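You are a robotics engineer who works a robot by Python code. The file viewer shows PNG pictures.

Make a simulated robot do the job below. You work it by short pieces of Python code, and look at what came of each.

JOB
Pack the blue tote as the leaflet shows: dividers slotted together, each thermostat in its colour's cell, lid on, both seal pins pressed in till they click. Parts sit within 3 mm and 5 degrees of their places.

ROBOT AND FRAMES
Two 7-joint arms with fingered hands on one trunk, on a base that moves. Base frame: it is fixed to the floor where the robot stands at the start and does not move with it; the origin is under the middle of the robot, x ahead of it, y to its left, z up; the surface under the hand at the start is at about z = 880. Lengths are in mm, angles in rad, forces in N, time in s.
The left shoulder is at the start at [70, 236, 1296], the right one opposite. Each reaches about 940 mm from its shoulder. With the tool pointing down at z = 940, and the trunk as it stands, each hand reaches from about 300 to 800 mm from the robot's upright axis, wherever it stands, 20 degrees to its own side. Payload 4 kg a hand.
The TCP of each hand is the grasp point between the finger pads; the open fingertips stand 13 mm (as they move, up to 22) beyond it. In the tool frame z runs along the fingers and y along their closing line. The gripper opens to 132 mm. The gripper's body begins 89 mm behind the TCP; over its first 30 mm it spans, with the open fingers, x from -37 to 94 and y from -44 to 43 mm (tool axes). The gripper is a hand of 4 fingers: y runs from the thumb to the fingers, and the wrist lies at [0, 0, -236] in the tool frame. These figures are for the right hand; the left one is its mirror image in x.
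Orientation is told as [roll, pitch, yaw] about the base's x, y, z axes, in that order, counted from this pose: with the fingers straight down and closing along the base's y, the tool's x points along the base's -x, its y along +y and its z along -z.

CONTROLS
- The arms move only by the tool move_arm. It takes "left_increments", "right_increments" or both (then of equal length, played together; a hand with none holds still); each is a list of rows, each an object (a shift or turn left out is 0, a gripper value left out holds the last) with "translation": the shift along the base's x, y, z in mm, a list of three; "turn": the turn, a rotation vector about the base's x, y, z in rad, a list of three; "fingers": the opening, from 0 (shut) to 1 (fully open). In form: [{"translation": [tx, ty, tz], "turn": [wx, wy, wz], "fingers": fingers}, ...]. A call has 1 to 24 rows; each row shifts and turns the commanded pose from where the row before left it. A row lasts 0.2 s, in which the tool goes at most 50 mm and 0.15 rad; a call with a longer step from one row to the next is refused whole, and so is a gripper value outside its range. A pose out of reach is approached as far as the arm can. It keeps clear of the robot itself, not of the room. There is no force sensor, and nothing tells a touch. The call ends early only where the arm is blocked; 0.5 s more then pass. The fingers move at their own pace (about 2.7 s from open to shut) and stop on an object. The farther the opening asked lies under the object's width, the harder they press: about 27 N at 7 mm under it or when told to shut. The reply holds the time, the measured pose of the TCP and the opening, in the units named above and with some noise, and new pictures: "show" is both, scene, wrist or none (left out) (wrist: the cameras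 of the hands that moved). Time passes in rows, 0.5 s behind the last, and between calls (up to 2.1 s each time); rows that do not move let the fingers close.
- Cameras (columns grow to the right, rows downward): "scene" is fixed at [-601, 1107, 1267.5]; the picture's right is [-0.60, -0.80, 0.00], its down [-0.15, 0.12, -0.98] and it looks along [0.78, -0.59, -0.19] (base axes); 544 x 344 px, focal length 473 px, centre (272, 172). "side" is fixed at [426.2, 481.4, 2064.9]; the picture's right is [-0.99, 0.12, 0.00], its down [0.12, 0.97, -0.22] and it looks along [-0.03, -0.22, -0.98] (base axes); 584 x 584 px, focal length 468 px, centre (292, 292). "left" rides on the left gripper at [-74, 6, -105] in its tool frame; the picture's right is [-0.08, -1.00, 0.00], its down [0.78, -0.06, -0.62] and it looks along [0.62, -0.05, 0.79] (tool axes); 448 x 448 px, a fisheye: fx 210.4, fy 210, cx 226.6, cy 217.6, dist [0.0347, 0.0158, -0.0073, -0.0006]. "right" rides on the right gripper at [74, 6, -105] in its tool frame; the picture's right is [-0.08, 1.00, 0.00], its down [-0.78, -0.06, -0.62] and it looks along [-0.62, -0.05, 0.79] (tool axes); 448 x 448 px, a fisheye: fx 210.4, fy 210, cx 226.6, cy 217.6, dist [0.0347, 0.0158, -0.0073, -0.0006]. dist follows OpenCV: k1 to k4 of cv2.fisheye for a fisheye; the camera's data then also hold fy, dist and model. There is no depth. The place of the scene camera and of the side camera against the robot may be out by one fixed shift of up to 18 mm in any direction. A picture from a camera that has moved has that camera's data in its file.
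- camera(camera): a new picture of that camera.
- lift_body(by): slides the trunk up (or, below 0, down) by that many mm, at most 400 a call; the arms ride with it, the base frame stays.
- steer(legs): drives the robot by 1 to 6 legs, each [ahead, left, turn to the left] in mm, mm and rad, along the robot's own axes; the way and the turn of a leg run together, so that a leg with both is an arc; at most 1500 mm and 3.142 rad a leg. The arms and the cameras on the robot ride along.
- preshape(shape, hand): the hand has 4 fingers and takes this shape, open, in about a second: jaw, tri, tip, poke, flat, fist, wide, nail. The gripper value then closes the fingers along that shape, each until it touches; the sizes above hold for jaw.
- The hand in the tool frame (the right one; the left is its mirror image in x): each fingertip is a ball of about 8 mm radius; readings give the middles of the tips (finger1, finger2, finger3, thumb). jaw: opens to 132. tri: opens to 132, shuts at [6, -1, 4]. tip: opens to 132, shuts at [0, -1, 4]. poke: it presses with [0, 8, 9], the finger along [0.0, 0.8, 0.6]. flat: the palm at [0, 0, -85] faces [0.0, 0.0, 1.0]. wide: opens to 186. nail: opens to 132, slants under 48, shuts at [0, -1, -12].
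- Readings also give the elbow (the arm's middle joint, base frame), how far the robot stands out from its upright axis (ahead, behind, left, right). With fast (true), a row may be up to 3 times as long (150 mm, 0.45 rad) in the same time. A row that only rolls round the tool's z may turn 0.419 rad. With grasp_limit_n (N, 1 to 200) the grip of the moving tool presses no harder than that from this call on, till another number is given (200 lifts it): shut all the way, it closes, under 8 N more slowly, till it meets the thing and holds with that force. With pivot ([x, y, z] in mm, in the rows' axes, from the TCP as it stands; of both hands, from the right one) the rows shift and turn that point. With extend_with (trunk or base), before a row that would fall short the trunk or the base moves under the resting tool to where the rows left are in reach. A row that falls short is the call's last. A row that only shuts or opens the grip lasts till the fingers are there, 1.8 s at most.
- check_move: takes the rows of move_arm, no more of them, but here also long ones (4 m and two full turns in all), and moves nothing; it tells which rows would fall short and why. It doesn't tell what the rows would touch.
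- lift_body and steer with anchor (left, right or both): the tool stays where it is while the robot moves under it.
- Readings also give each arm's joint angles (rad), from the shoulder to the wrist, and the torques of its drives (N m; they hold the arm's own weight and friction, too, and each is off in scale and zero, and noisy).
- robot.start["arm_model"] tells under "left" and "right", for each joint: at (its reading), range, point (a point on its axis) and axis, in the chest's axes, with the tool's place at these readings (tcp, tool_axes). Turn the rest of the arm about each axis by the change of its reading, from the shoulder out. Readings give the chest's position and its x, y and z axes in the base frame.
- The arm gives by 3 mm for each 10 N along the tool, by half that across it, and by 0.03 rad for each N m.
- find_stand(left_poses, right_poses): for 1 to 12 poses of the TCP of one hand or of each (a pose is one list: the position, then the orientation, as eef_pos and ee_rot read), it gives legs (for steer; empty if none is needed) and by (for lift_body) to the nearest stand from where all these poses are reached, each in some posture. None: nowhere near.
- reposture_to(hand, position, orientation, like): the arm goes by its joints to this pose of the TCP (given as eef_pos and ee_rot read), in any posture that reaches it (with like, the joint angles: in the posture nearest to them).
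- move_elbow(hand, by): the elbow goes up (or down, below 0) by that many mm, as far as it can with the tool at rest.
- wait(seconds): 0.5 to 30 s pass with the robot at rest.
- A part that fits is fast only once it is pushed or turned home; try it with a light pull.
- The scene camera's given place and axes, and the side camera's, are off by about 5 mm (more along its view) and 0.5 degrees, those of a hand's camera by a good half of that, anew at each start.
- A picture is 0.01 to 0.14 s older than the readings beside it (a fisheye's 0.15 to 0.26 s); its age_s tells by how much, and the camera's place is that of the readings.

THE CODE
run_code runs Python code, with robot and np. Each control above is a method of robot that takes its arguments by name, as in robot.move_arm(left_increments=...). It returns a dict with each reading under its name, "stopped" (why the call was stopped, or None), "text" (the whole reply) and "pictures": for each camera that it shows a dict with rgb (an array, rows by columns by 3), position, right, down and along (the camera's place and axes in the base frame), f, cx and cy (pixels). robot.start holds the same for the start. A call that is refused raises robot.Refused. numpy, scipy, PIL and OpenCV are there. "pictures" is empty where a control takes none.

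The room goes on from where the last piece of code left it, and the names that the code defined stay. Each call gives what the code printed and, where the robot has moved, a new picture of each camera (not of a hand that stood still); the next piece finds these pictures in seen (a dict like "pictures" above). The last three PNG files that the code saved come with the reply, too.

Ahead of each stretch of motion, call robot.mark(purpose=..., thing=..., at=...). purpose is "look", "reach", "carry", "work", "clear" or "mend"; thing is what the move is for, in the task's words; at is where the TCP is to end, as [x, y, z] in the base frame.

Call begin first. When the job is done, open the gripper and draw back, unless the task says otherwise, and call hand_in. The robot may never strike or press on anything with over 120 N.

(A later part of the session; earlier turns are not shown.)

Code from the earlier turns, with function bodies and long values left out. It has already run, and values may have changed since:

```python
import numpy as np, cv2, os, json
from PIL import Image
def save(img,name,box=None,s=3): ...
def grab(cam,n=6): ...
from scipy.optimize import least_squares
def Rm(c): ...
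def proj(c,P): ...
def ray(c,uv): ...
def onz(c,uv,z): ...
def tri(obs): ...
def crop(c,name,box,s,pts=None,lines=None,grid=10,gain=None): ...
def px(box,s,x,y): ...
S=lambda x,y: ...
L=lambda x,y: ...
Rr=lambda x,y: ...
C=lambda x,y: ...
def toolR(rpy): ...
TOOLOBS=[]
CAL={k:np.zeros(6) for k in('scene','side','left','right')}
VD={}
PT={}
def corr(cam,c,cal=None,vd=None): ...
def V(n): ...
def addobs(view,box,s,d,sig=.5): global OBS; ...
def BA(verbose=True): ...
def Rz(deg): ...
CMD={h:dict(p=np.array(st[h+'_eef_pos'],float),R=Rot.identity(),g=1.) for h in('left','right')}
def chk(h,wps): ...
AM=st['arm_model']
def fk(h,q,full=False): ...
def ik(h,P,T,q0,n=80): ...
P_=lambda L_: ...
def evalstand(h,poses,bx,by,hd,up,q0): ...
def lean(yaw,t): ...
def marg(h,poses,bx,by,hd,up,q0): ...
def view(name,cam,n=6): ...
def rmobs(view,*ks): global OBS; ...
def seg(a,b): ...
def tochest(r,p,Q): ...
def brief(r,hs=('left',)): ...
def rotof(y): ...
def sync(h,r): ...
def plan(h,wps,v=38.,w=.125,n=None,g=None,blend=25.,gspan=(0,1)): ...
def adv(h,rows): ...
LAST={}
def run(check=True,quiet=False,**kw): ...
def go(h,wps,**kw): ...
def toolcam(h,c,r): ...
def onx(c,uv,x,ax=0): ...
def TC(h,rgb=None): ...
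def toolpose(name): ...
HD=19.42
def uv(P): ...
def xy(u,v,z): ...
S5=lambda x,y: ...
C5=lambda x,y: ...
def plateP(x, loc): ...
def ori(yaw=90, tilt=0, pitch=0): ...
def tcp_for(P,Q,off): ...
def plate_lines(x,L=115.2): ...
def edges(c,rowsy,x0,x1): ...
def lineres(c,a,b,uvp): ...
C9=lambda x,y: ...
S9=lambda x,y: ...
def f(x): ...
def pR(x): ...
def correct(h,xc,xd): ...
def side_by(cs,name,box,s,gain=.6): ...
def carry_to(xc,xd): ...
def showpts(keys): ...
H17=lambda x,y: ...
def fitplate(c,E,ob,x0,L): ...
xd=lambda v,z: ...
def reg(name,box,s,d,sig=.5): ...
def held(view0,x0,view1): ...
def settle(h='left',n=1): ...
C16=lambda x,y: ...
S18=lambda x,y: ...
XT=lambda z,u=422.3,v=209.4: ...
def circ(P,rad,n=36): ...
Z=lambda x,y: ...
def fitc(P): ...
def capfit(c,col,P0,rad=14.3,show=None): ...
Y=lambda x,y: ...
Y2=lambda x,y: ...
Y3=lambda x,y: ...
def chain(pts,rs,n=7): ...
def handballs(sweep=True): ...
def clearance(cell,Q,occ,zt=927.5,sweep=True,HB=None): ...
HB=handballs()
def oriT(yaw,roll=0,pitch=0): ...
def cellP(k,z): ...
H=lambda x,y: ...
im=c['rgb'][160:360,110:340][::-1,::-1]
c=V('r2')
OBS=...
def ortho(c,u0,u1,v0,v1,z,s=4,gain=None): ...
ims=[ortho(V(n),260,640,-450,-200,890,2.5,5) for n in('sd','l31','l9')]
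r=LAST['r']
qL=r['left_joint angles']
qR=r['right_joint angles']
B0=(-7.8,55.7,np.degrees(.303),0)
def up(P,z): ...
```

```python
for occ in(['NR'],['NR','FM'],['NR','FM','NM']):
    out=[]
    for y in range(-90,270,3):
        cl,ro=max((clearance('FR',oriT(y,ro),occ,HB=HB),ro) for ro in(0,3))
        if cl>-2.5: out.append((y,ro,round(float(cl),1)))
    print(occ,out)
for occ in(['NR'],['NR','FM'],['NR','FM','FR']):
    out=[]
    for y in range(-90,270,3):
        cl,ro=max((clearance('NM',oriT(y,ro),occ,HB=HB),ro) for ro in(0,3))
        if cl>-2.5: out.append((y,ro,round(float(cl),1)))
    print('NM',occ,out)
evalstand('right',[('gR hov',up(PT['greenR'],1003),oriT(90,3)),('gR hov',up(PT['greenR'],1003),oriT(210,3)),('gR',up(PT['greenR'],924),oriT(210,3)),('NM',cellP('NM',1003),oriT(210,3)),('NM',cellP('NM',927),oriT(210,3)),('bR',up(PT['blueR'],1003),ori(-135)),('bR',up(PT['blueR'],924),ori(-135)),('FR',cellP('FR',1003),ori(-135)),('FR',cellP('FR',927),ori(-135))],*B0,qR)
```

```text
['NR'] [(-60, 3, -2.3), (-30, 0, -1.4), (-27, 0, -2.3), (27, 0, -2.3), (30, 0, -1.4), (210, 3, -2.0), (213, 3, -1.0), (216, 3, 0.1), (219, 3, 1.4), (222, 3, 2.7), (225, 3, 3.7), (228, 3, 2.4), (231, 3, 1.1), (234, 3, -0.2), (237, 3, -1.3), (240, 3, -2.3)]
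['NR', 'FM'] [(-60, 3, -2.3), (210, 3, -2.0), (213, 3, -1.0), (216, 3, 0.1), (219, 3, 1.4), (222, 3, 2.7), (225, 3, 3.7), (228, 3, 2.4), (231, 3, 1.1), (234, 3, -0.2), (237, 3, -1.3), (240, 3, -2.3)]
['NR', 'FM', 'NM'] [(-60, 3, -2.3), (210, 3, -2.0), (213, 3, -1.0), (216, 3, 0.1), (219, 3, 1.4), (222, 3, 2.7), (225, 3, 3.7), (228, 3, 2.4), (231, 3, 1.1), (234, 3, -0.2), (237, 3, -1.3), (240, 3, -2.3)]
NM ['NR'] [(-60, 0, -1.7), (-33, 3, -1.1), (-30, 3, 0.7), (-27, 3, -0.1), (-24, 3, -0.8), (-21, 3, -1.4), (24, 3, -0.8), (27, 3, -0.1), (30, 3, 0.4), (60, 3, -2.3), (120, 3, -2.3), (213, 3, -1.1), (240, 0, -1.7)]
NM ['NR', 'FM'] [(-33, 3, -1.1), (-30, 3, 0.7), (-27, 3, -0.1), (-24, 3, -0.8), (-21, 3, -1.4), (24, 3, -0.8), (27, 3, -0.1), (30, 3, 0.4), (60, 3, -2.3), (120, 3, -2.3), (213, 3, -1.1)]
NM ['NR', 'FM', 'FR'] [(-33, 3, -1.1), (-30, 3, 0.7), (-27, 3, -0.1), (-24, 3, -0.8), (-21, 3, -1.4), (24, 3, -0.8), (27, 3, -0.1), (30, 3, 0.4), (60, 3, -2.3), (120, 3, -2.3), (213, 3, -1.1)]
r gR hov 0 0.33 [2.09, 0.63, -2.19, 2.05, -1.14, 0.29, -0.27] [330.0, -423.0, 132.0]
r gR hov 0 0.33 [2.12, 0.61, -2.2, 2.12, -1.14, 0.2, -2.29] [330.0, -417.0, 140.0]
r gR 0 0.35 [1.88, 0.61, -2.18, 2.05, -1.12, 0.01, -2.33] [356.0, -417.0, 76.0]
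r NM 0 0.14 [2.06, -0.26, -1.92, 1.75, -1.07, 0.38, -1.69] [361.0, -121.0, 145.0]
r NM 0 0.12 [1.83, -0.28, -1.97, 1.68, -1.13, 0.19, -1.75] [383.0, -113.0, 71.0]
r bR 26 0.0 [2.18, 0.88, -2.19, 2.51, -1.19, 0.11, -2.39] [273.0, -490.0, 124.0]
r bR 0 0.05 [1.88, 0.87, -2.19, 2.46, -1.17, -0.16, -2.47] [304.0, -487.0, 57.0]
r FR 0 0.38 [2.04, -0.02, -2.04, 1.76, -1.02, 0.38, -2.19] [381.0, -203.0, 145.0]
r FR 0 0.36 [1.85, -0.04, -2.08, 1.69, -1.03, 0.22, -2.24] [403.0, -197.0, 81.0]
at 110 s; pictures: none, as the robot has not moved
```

```python
robot.mark(purpose='reach',thing='green thermostats',at=up(PT['greenR'],958).tolist())
r=robot.preshape(shape='tip',hand='right'); CMD['right']['g']=1.
print(r['right_eef_pos'],r['right_opening'])
QG=oriT(30,3)
n=16
L=plan('left',[(xy(400,94,995),oriT(122)),(up(PT['greenL'],1000),QG),(up(PT['greenL'],958),QG)],n=n,g=46/132,blend=40)
Rr=plan('right',[(up(PT['greenR'],1010),QG),(up(PT['greenR'],958),QG)],n=n,g=46/132,blend=40)
print(max(np.linalg.norm(x['turn']) for x in L),max(np.linalg.norm(x['translation']) for x in L))
robot.mark(purpose='reach',thing='green thermostats',at=up(PT['greenL'],958).tolist())
r=run(left=L+[{},{}],right=Rr+[{},{}])
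cl=view('l39','left'); cr=view('r39','right')
Image.fromarray(cv2.resize(np.hstack([cl['rgb'],cr['rgb']]),None,fx=2,fy=2,interpolation=cv2.INTER_CUBIC)).save('a.png')
Pl=capfit(cl,'g',PT['greenL'],14.7); Pr=capfit(cr,'g',PT['greenR'],14.7)
print(uv(toolpose('l39')[0]),uv(toolpose('r39')[0]))
```

```text
[514.5, 89.2, 1098.7] 132.0
0.13030003840960208 28.043238325295484
left cmd [591.7 354.3 958. ] err [ 0.7  0.3 -1.9] mrad [-2.4  0.3  0.5] open 46.8 stopped None
right cmd [484.7   4.2 958. ] err [ 1.3 -1.4  1.4] mrad [0.3 1.9 1.5] open 46.2 stopped None
t 115.2 stopped None
left [592.4, 354.6, 956.1] [2.92, 0.11, 49.45] open 46.8 q [1.805, 0.033, -2.306, 0.974, -1.121, 0.586, -1.606] 
  tq [35.34, -1.12, 8.57, -3.85, -0.31, -0.14, 0.2] tips [[-22.4, 102.1, -11.6], [-0.6, 30.5, 5.2], [23.5, 100.1, -10.4], [0.1, -32.4, 3.8]] chest [-2.1, 54.5, 1297.7]
right [486.0, 2.8, 959.4] [3.09, 0.06, 49.5] open 46.2 q [1.95, 0.703, -2.149, 2.061, -1.115, 0.141, 0.738] 
  tq [14.95, -2.11, 6.63, -0.52, -0.23, 0.19, -0.2] tips [[23.4, 101.7, -12.0], [0.5, 30.7, 5.0], [-23.0, 102.1, -12.2], [-0.4, -32.9, 3.9]] chest [-2.1, 54.5, 1297.7]
cap [676.6 138.2 927.2] n 21 rms 0.27 free fit [676.8 138.3  14.9]
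cap [ 456.7 -157.   926.8] n 21 rms 0.32 free fit [ 455.8 -157.5   15.5]
[677.2 137.  958.5] [ 459.  -158.   960.5]
at 115 s; pictures: scene, right, left, side, a.png
```

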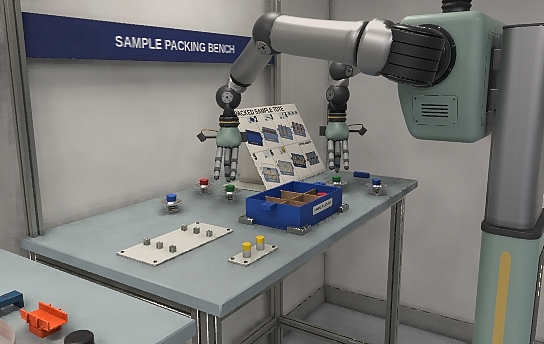

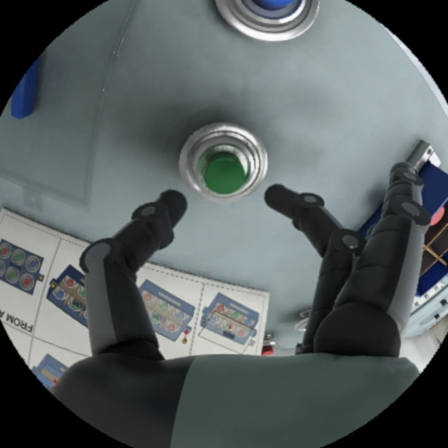

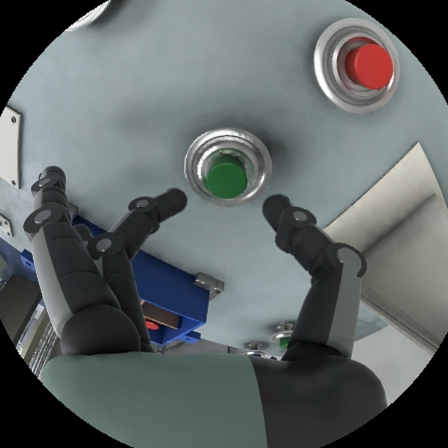

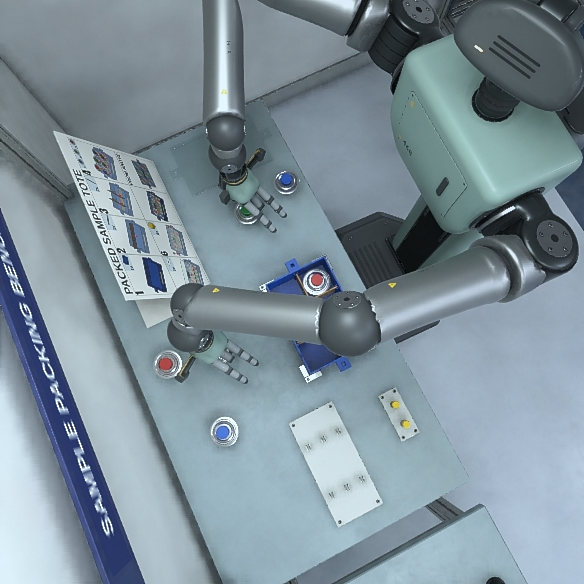

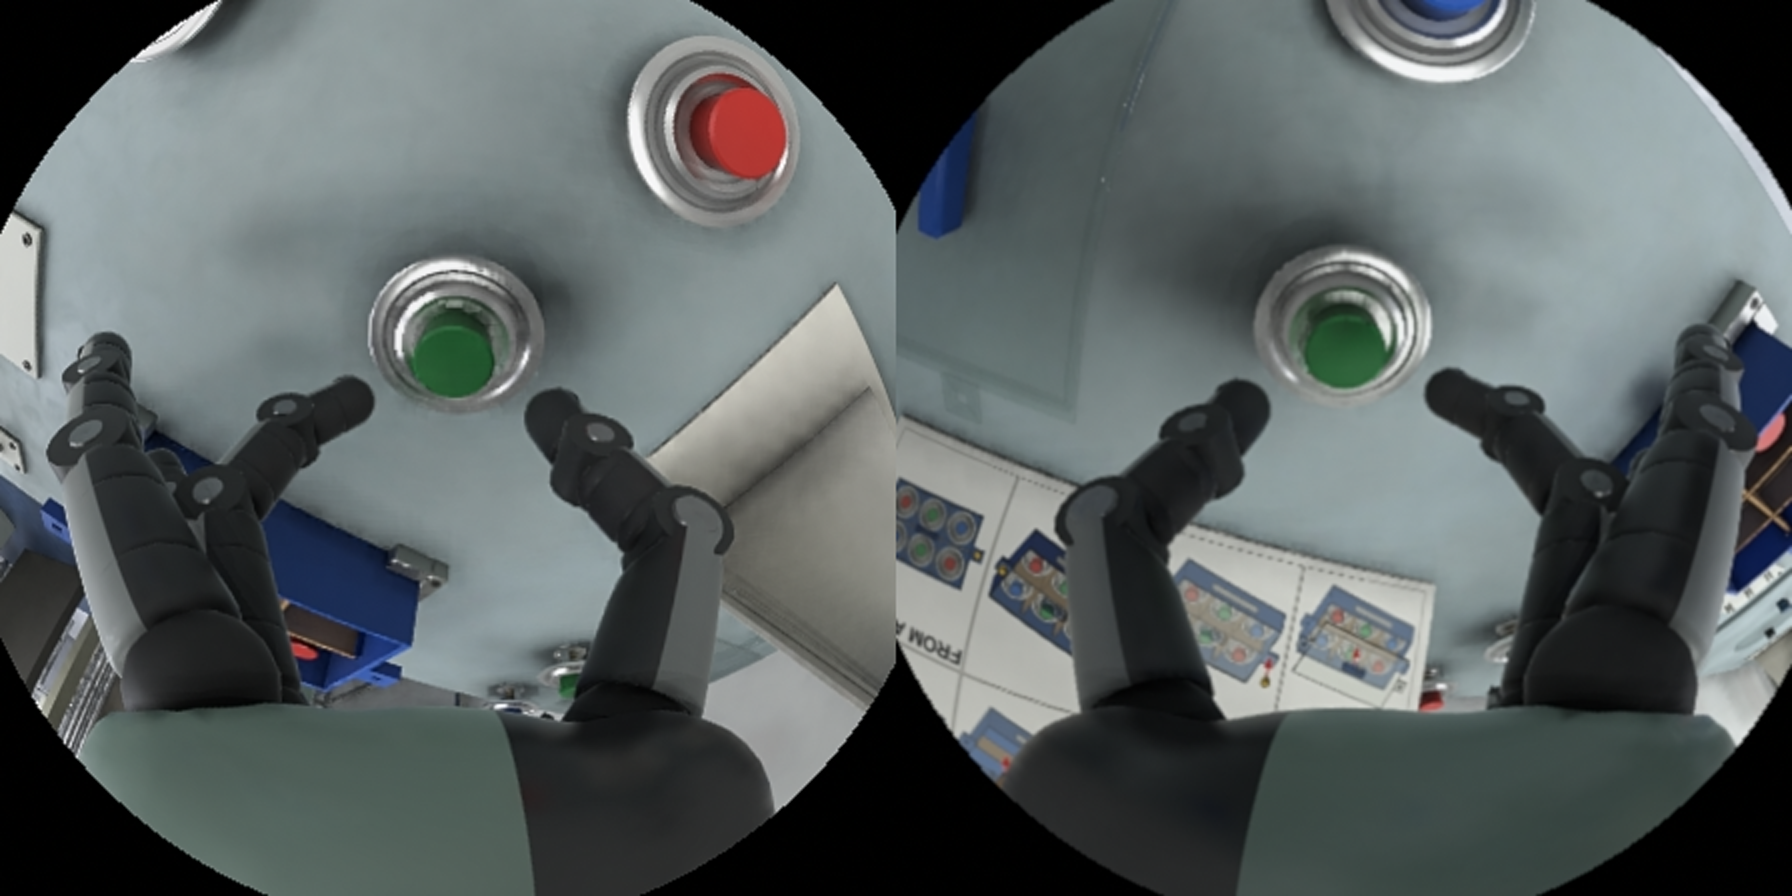

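```python
rr=robot.camera(camera='right'); print(rr['text'][:1500])
def sphere_pts(t,P,rad,n=24):
    d=np.array(P,float)-t['position']; D=np.linalg.norm(d); d/=D
    a=np.cross(d,[0,1,0.]); a/=np.linalg.norm(a); b=np.cross(d,a)
    return [np.array(P)-d*rad*rad/D+rad*np.sqrt(1-(rad/D)**2)*(a*np.cos(x)+b*np.sin(x)) for x in np.linspace(0,2*np.pi,n,endpoint=False)]
t=TC('right',cr['rgb']); tp=r['right_fingertips']
crop(t,'a.png',(140,120,320,240),6,pts=sphere_pts(t,tp[1],7.5)+sphere_pts(t,tp[3],9.5),gain=.6)
t=TC('left',cl['rgb']); tp=r['left_fingertips']
crop(t,'b.png',(140,120,320,240),6,pts=sphere_pts(t,tp[1],7.5)+sphere_pts(t,tp[3],9.5),gain=.6)
print(len(TOOLOBS),[(o[0],o[2]) for o in TOOLOBS])
```

```text
taken
0 []
at 115 s; pictures: a.png, b.png
```

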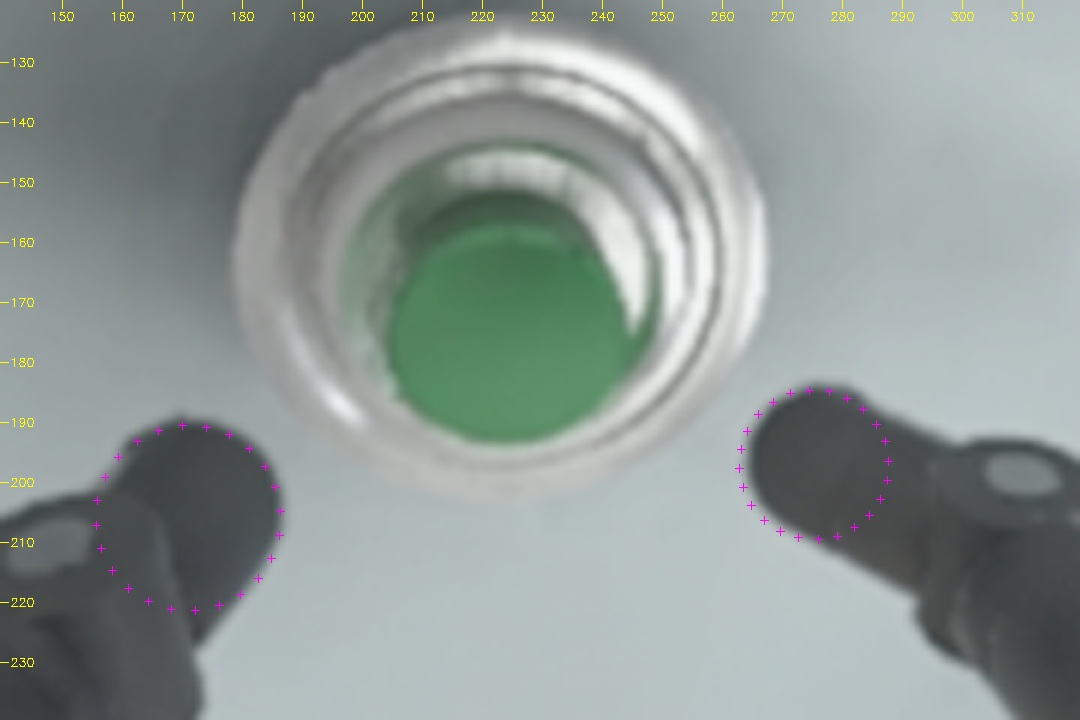

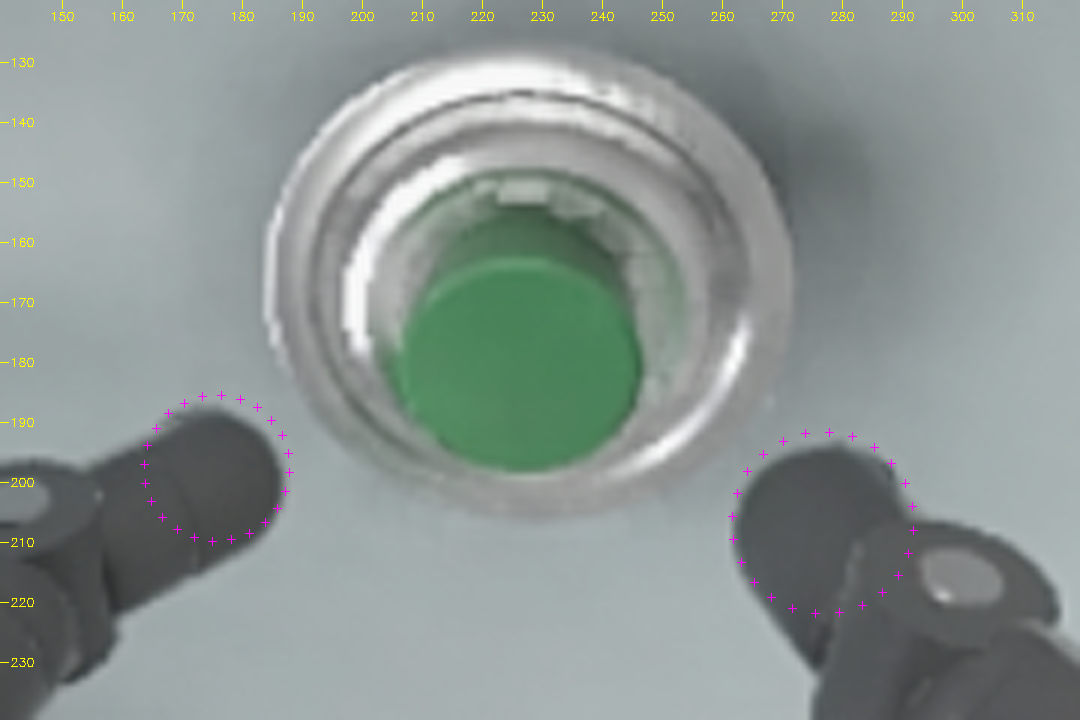

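```python
def dxy(du,dv,dz): return xy(du,dv,dz)
pl=CMD['left']['p']+dxy(.6,1.7,924.5-958.5); pr=CMD['right']['p']+dxy(-1.8,1.0,924.7-960.3)
robot.mark(purpose='reach',thing='green thermostats',at=pl.tolist())
r=run(left=plan('left',[(pl,)],n=4,g=38/132)+[{},{'fingers':18/132}],right=plan('right',[(pr,)],n=4,g=38/132)+[{},{'fingers':18/132}],grasp_limit_n=12)
cl=view('l40','left'); cr=view('r40','right')
Image.fromarray(cv2.resize(np.hstack([cl['rgb'][130:310,130:320],cr['rgb'][130:310,130:320]]),None,fx=5,fy=5,interpolation=cv2.INTER_CUBIC)).save('a.png')
Pl=capfit(cl,'g',PT['greenL'],14.7); Pr=capfit(cr,'g',PT['greenR'],14.7)
print(uv(toolpose('l40')[0]),uv(toolpose('r40')[0]))
```

```text
left cmd [591.7 356.1 924. ] err [ 0.  -0.3  0.7] mrad [-4.6  0.8  4.5] open 29.0 stopped None
right cmd [482.6   4.6 922.4] err [ 1.5 -0.5  2.1] mrad [-0.5  2.5  1.5] open 29.1 stopped None
t 117.5 stopped None
left [591.7, 355.8, 924.7] [2.86, 0.23, 49.68] open 29.0 q [1.726, 0.031, -2.279, 0.922, -1.122, 0.532, -1.635] 
  tq [32.65, -2.56, 7.29, -3.78, -0.16, -0.05, 0.09] tips [[-23.6, 97.5, -7.0], [0.4, 21.8, 3.7], [23.3, 97.2, -7.1], [-0.9, -24.0, 3.3]] chest [-2.5, 54.5, 1297.3]
right [484.1, 4.1, 924.5] [3.09, 0.11, 49.5] open 29.1 q [1.871, 0.688, -2.169, 2.03, -1.073, 0.073, 0.721] 
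  tq [14.66, -0.68, 6.21, 0.07, -0.31, 0.1, -0.22] tips [[22.2, 96.3, -6.6], [0.0, 19.8, 5.5], [-23.3, 95.1, -6.6], [-0.1, -22.7, 3.1]] chest [-2.5, 54.5, 1297.3]
cap [676.4 137.8 927.2] n 21 rms 0.24 free fit [675.8 137.4  14.2]
cap [ 456.5 -156.7  926.8] n 21 rms 0.12 free fit [ 456.6 -156.6   14.6]
[677.9 139.  924.6] [ 457.9 -156.7  925.8]
at 118 s; pictures: scene, right, left, side, a.png
```

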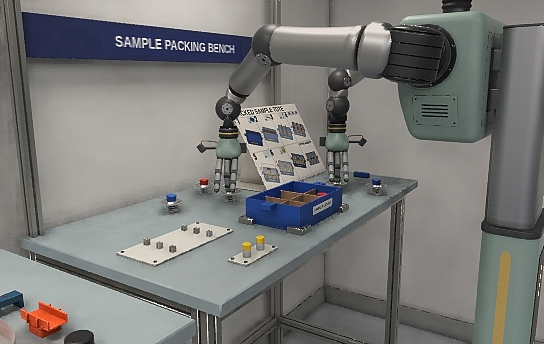

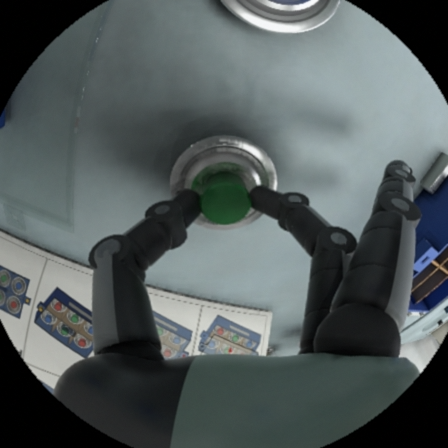

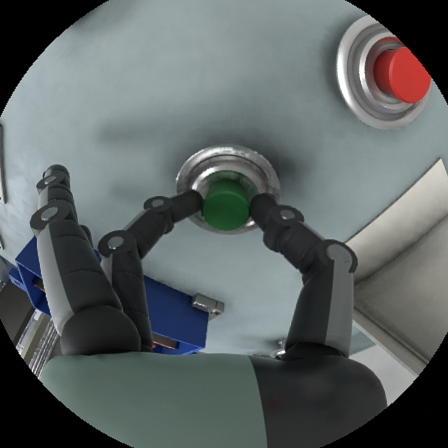

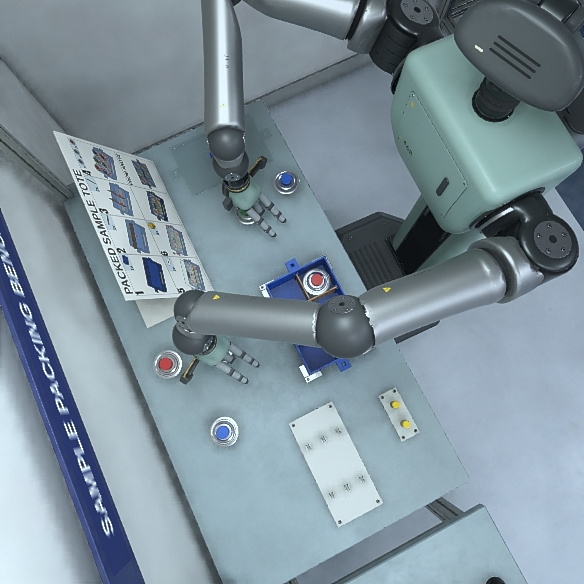

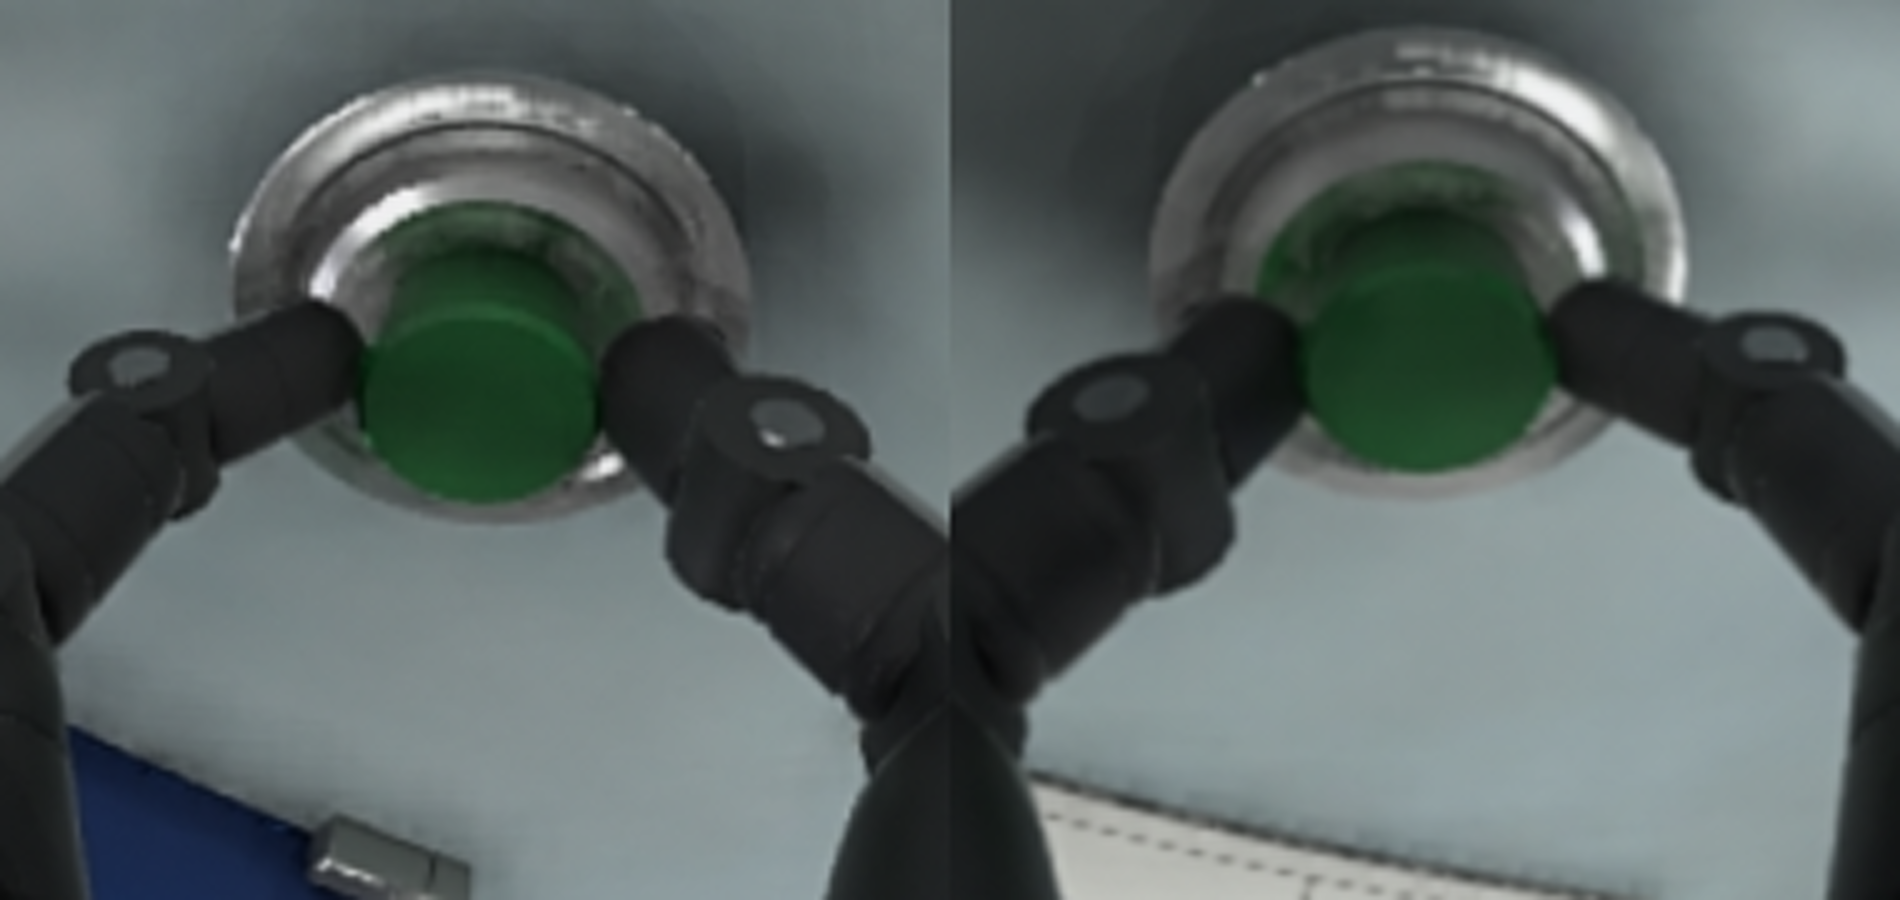

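```python
r=robot.wait(seconds=.5); brief(r,('left','right'))
```

```text
t 118.0 stopped None
left [591.9, 355.6, 924.6] [2.86, 0.23, 49.68] open 28.8 q [1.726, 0.031, -2.281, 0.92, -1.122, 0.532, -1.635] 
  tq [32.76, -1.94, 7.71, -3.59, -0.18, -0.08, 0.14] tips [[-23.9, 91.5, -4.2], [-0.3, 20.1, 3.9], [23.1, 94.6, -5.1], [-0.2, -23.4, 3.1]] chest [-2.5, 54.5, 1297.2]
right [484.3, 4.0, 924.7] [3.09, 0.11, 49.5] open 27.1 q [1.871, 0.688, -2.169, 2.03, -1.073, 0.073, 0.721] 
  tq [15.15, -0.09, 5.67, 1.38, -0.24, -0.12, -0.09] tips [[23.1, 90.6, -3.0], [0.0, 19.8, 5.5], [-22.7, 91.2, -2.9], [-0.2, -21.7, 3.1]] chest [-2.5, 54.5, 1297.2]
at 118 s; pictures: scene, side
```

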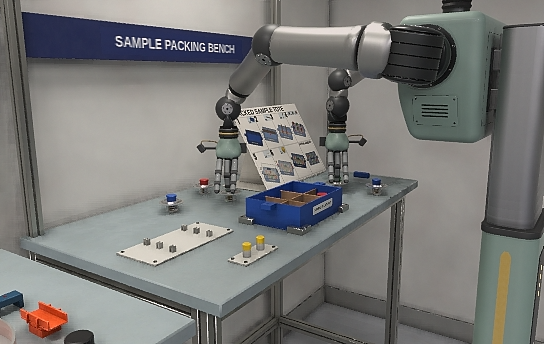

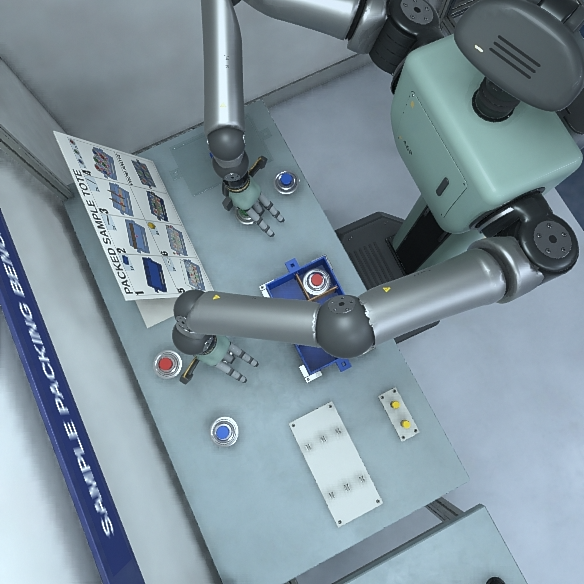

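```python
robot.mark(purpose='carry',thing='green thermostat',at=cellP('FM',928).tolist())
p0=CMD['left']['p']
tgt=cellP('FM',985)+dxy(.3,.8,0)
rows=[{'translation':[0,0,4]},{'translation':[0,0,10]}]
CMD['left']['p']=p0+[0,0,14]
rows2=plan('left',[(up(p0,1008),),(up(tgt,1008),),(tgt,)],v=34,blend=30); CMD['left']['p']=p0
r=run(left=rows+rows2+[{},{}])
cl=view('l41','left'); P,T=toolpose('l41'); print(uv(P))
Pl=capfit(cl,'g',P+[0,0,2.6],14.7)
lm=[PT[k] for k in('holeL','holeR','toteFL','toteFR','toteNL','toteNR','xL','xR','gFRa','gFRb','gFLa','gFLb')]
crop(cl,'a.png',(40,60,400,380),4,pts=lm,grid=20)
```

```text
left cmd [378.9 314.7 985. ] err [1.  0.2 0.6] mrad [-4.6  0.8  0.5] open 25.1 stopped None
t 121.8 stopped None
left [379.9, 314.9, 985.6] [2.86, 0.23, 49.45] open 25.1 q [1.97, 0.48, -2.065, 2.046, -1.19, 0.204, -1.073] 
  tq [25.67, -3.18, 11.86, -2.05, -0.35, 0.08, 0.08] tips [[-22.8, 77.5, 4.3], [0.3, 18.4, 4.4], [22.4, 78.7, 2.8], [-0.1, -22.2, 3.2]] chest [-4.3, 55.4, 1297.2]
[464.5 170.3 983.9]
cap [462.5 169.  986.5] n 18 rms 0.97 free fit [461.  167.6  13.1]
at 122 s; pictures: scene, left, side, a.png
```

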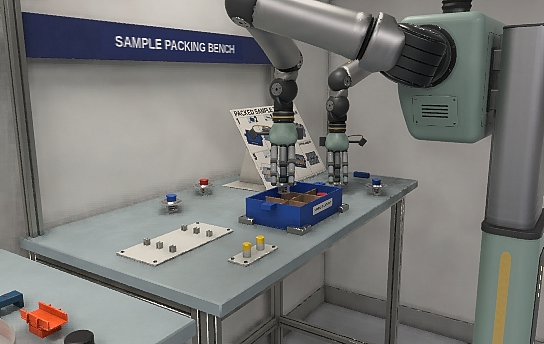

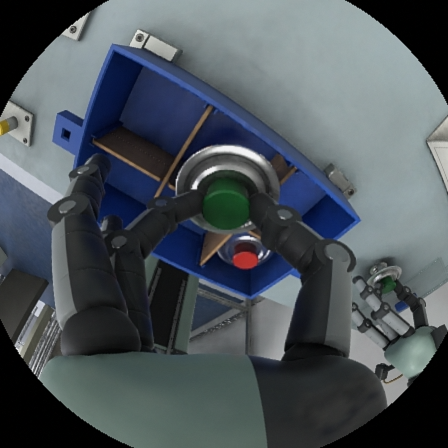

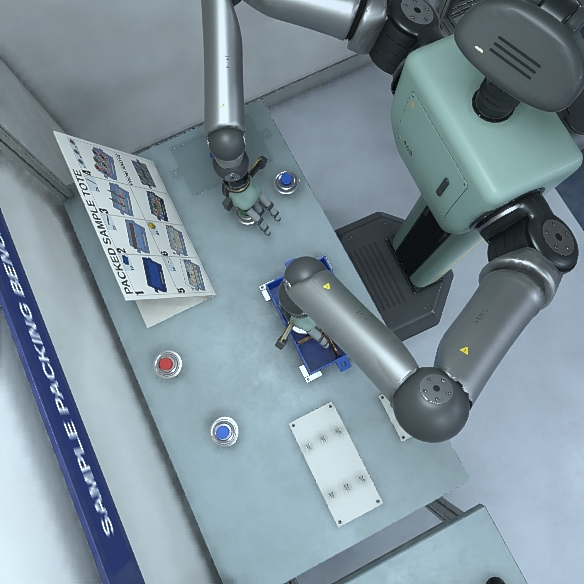

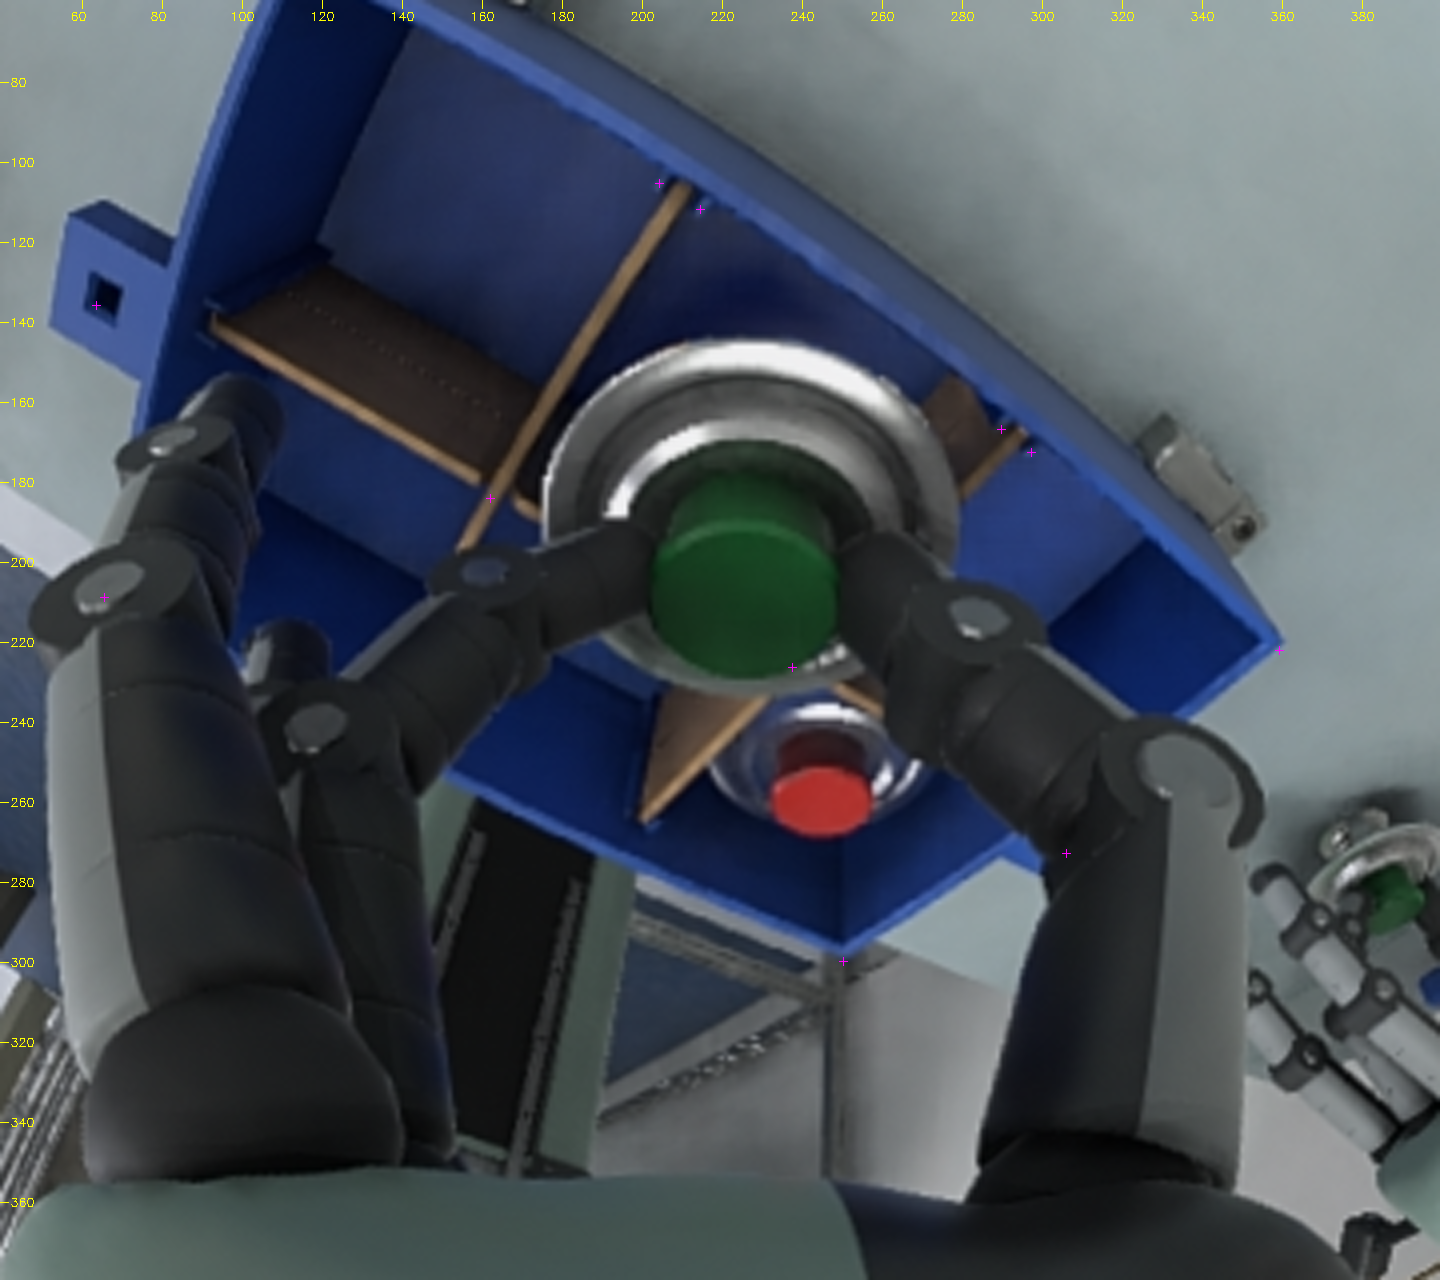

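```python
box=(40,60,400,380)
reg('l41',box,4,{'holeL':(103,298),'toteFR':(1284,642),'toteNR':(843,955),'xL':(493,491)})
from scipy.ndimage import map_coordinates
def flangefit(c,P0,rad=35.,span=70,show=False):
    g=c['rgb'].astype(float); P=np.array(P0,float); near=np.arctan2(*(c['position']-P)[[1,0]])
    for it in range(3):
        pts_=[]
        for a in near+np.radians(np.arange(-span,span+1,5)):
            rr=np.arange(rad-2.5,rad+3.5,.1); q=P+rr[:,None]*[np.cos(a),np.sin(a),0]; w=proj(c,q)
            s_=np.stack([map_coordinates(g[...,k],[w[:,1],w[:,0]],order=3) for k in range(3)],1)
            d=np.linalg.norm(s_[8:]-s_[:-8],axis=1); i=np.argmax(d)
            if d[i]>10: pts_.append(q[i+4])
        pts_=np.array(pts_)
        s_=least_squares(lambda x:np.hypot(pts_[:,0]-x[0],pts_[:,1]-x[1])-rad,P[:2],loss='soft_l1',f_scale=.3); P[:2]=s_.x
    print('flange',uv(P),'n',len(pts_),'rms',round(float(np.sqrt(np.mean(s_.fun**2))),2),'free',fitc(uv(pts_)))
    return P
def inhand(name,col,dz=2.6):
    c=V(name); P,T=toolpose(name); C=capfit(c,col,P+[0,0,dz],14.7); F=flangefit(c,C-[0,0,19.1])
    print(name,'tool',uv(P),'cap-tool',uv(C-P),'flange-cap',uv(F-C)); return P,C,F
for n_,dz in(('l39',927.2-958.5),('l40',2.6),('l41',2.6),('r39',926.8-960.5),('r40',1.0)): P,C,F=inhand(n_,'g',dz)
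P,C,F=inhand('l41','g'); cl=V('l41')
cir=lambda P,r_,n=24:[P+r_*np.array([np.cos(a),np.sin(a),0]) for a in np.linspace(0,2*np.pi,n,endpoint=False)]
crop(cl,'a.png',(160,130,300,250),8,pts=cir(C,14.7)+cir(F,35,36),gain=.7)
print(uv(cellP('FM',0)))
```

```text
l41 [-0.9 -0.4  1.  -0.4  1.7 -0.4] res [-0.6 -0.1 -0.8  0.3  0.7  0.2  0.3 -0. ]
cap [676.6 138.2 927.2] n 21 rms 0.27 free fit [676.8 138.3  14.9]
flange [676.6 138.  908.1] n 29 rms 1.04 free [675.4 137.3  36. ]
l39 tool [677.2 137.  958.5] cap-tool [ -0.5   1.2 -31.3] flange-cap [  0.   -0.2 -19.1]
cap [676.4 137.8 927.2] n 21 rms 0.25 free fit [675.9 137.4  14.2]
flange [676.3 137.4 908.1] n 29 rms 0.86 free [675.5 137.   35.6]
l40 tool [677.9 139.  924.6] cap-tool [-1.5 -1.2  2.6] flange-cap [ -0.1  -0.4 -19.1]
cap [461.3 169.  987.6] n 18 rms 0.95 free fit [459.7 167.5  13. ]
flange [461.4 168.9 968.5] n 29 rms 0.43 free [460.9 168.5  35.4]
l41 tool [463.3 170.2 985. ] cap-tool [-2.  -1.3  2.6] flange-cap [  0.1  -0.1 -19.1]
cap [ 456.6 -157.1  926.8] n 21 rms 0.29 free fit [ 455.8 -157.5   15.5]
flange [ 459.4 -157.8  907.7] n 29 rms 0.88 free [ 457.5 -159.    33.4]
r39 tool [ 459.  -158.   960.5] cap-tool [ -2.4   0.9 -33.7] flange-cap [  2.8  -0.7 -19.1]
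cap [ 456.4 -156.7  926.8] n 21 rms 0.12 free fit [ 456.5 -156.7   14.6]
flange [ 458.1 -157.2  907.7] n 29 rms 0.89 free [ 457.6 -157.7   34.4]
r40 tool [ 457.9 -156.7  925.8] cap-tool [-1.5  0.   1. ] flange-cap [  1.7  -0.5 -19.1]
cap [461.3 169.  987.6] n 18 rms 0.95 free fit [459.7 167.5  13. ]
flange [461.4 168.9 968.5] n 29 rms 0.43 free [460.9 168.5  35.4]
l41 tool [463.3 170.2 985. ] cap-tool [-2.  -1.3  2.6] flange-cap [  0.1  -0.1 -19.1]
[461.7 170.    0. ]
at 122 s; pictures: a.png
```

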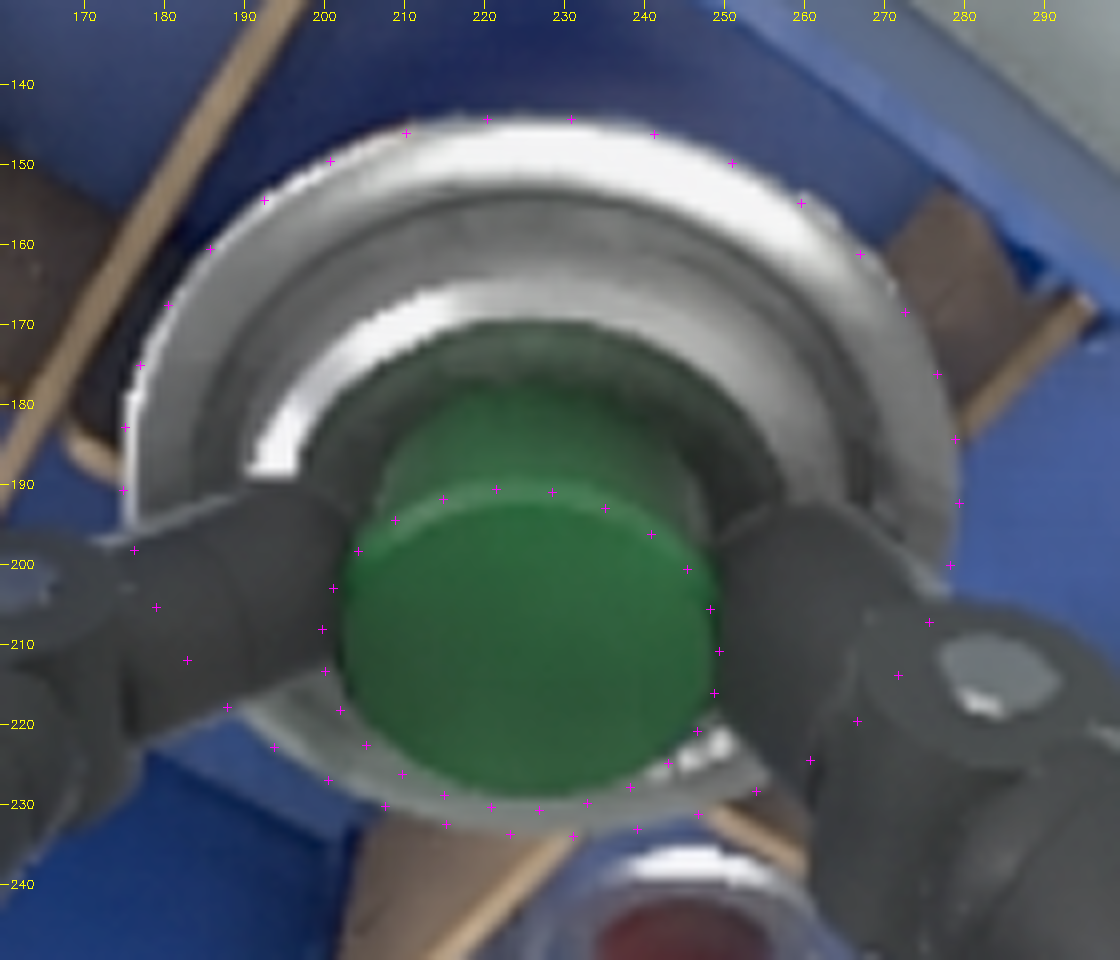

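```python
p0=CMD['left']['p']; p1=p0+dxy(.2,.6,0)
rows=plan('left',[(up(p1,975),),(up(p1,932),)],n=5,blend=5)+[{'translation':[0,0,-3]},{'translation':[0,0,-2]},{},{}]
r=run(left=rows)
cl=view('l42','left'); P,C,F=inhand('l42','g')
crop(cl,'a.png',(40,60,400,380),4,pts=lm,grid=20)
```

```text
left cmd [378.9 315.3 927. ] err [ 0.3 -1.5  3. ] mrad [-4.5 -0.6  0.5] open 25.2 stopped None
t 123.6 stopped None
left [379.2, 313.8, 930.0] [2.81, 0.17, 49.45] open 25.2 q [1.854, 0.459, -2.114, 2.002, -1.134, 0.087, -1.098] 
  tq [24.5, -2.21, 10.42, -1.57, -0.26, -0.18, 0.09] tips [[-22.8, 77.5, 4.3], [0.3, 19.1, 4.1], [22.4, 78.7, 2.8], [-0.1, -22.2, 3.2]] chest [-4.8, 55.1, 1297.3]
cap [462.1 169.7 930.5] n 21 rms 0.32 free fit [461.4 169.4  14. ]
flange [461.1 169.8 911.4] n 29 rms 1.29 free [458.2 168.5  37.7]
l42 tool [463.3 170.9 927.9] cap-tool [-1.2 -1.2  2.6] flange-cap [ -1.    0.2 -19.1]
at 124 s; pictures: scene, left, side, a.png
```

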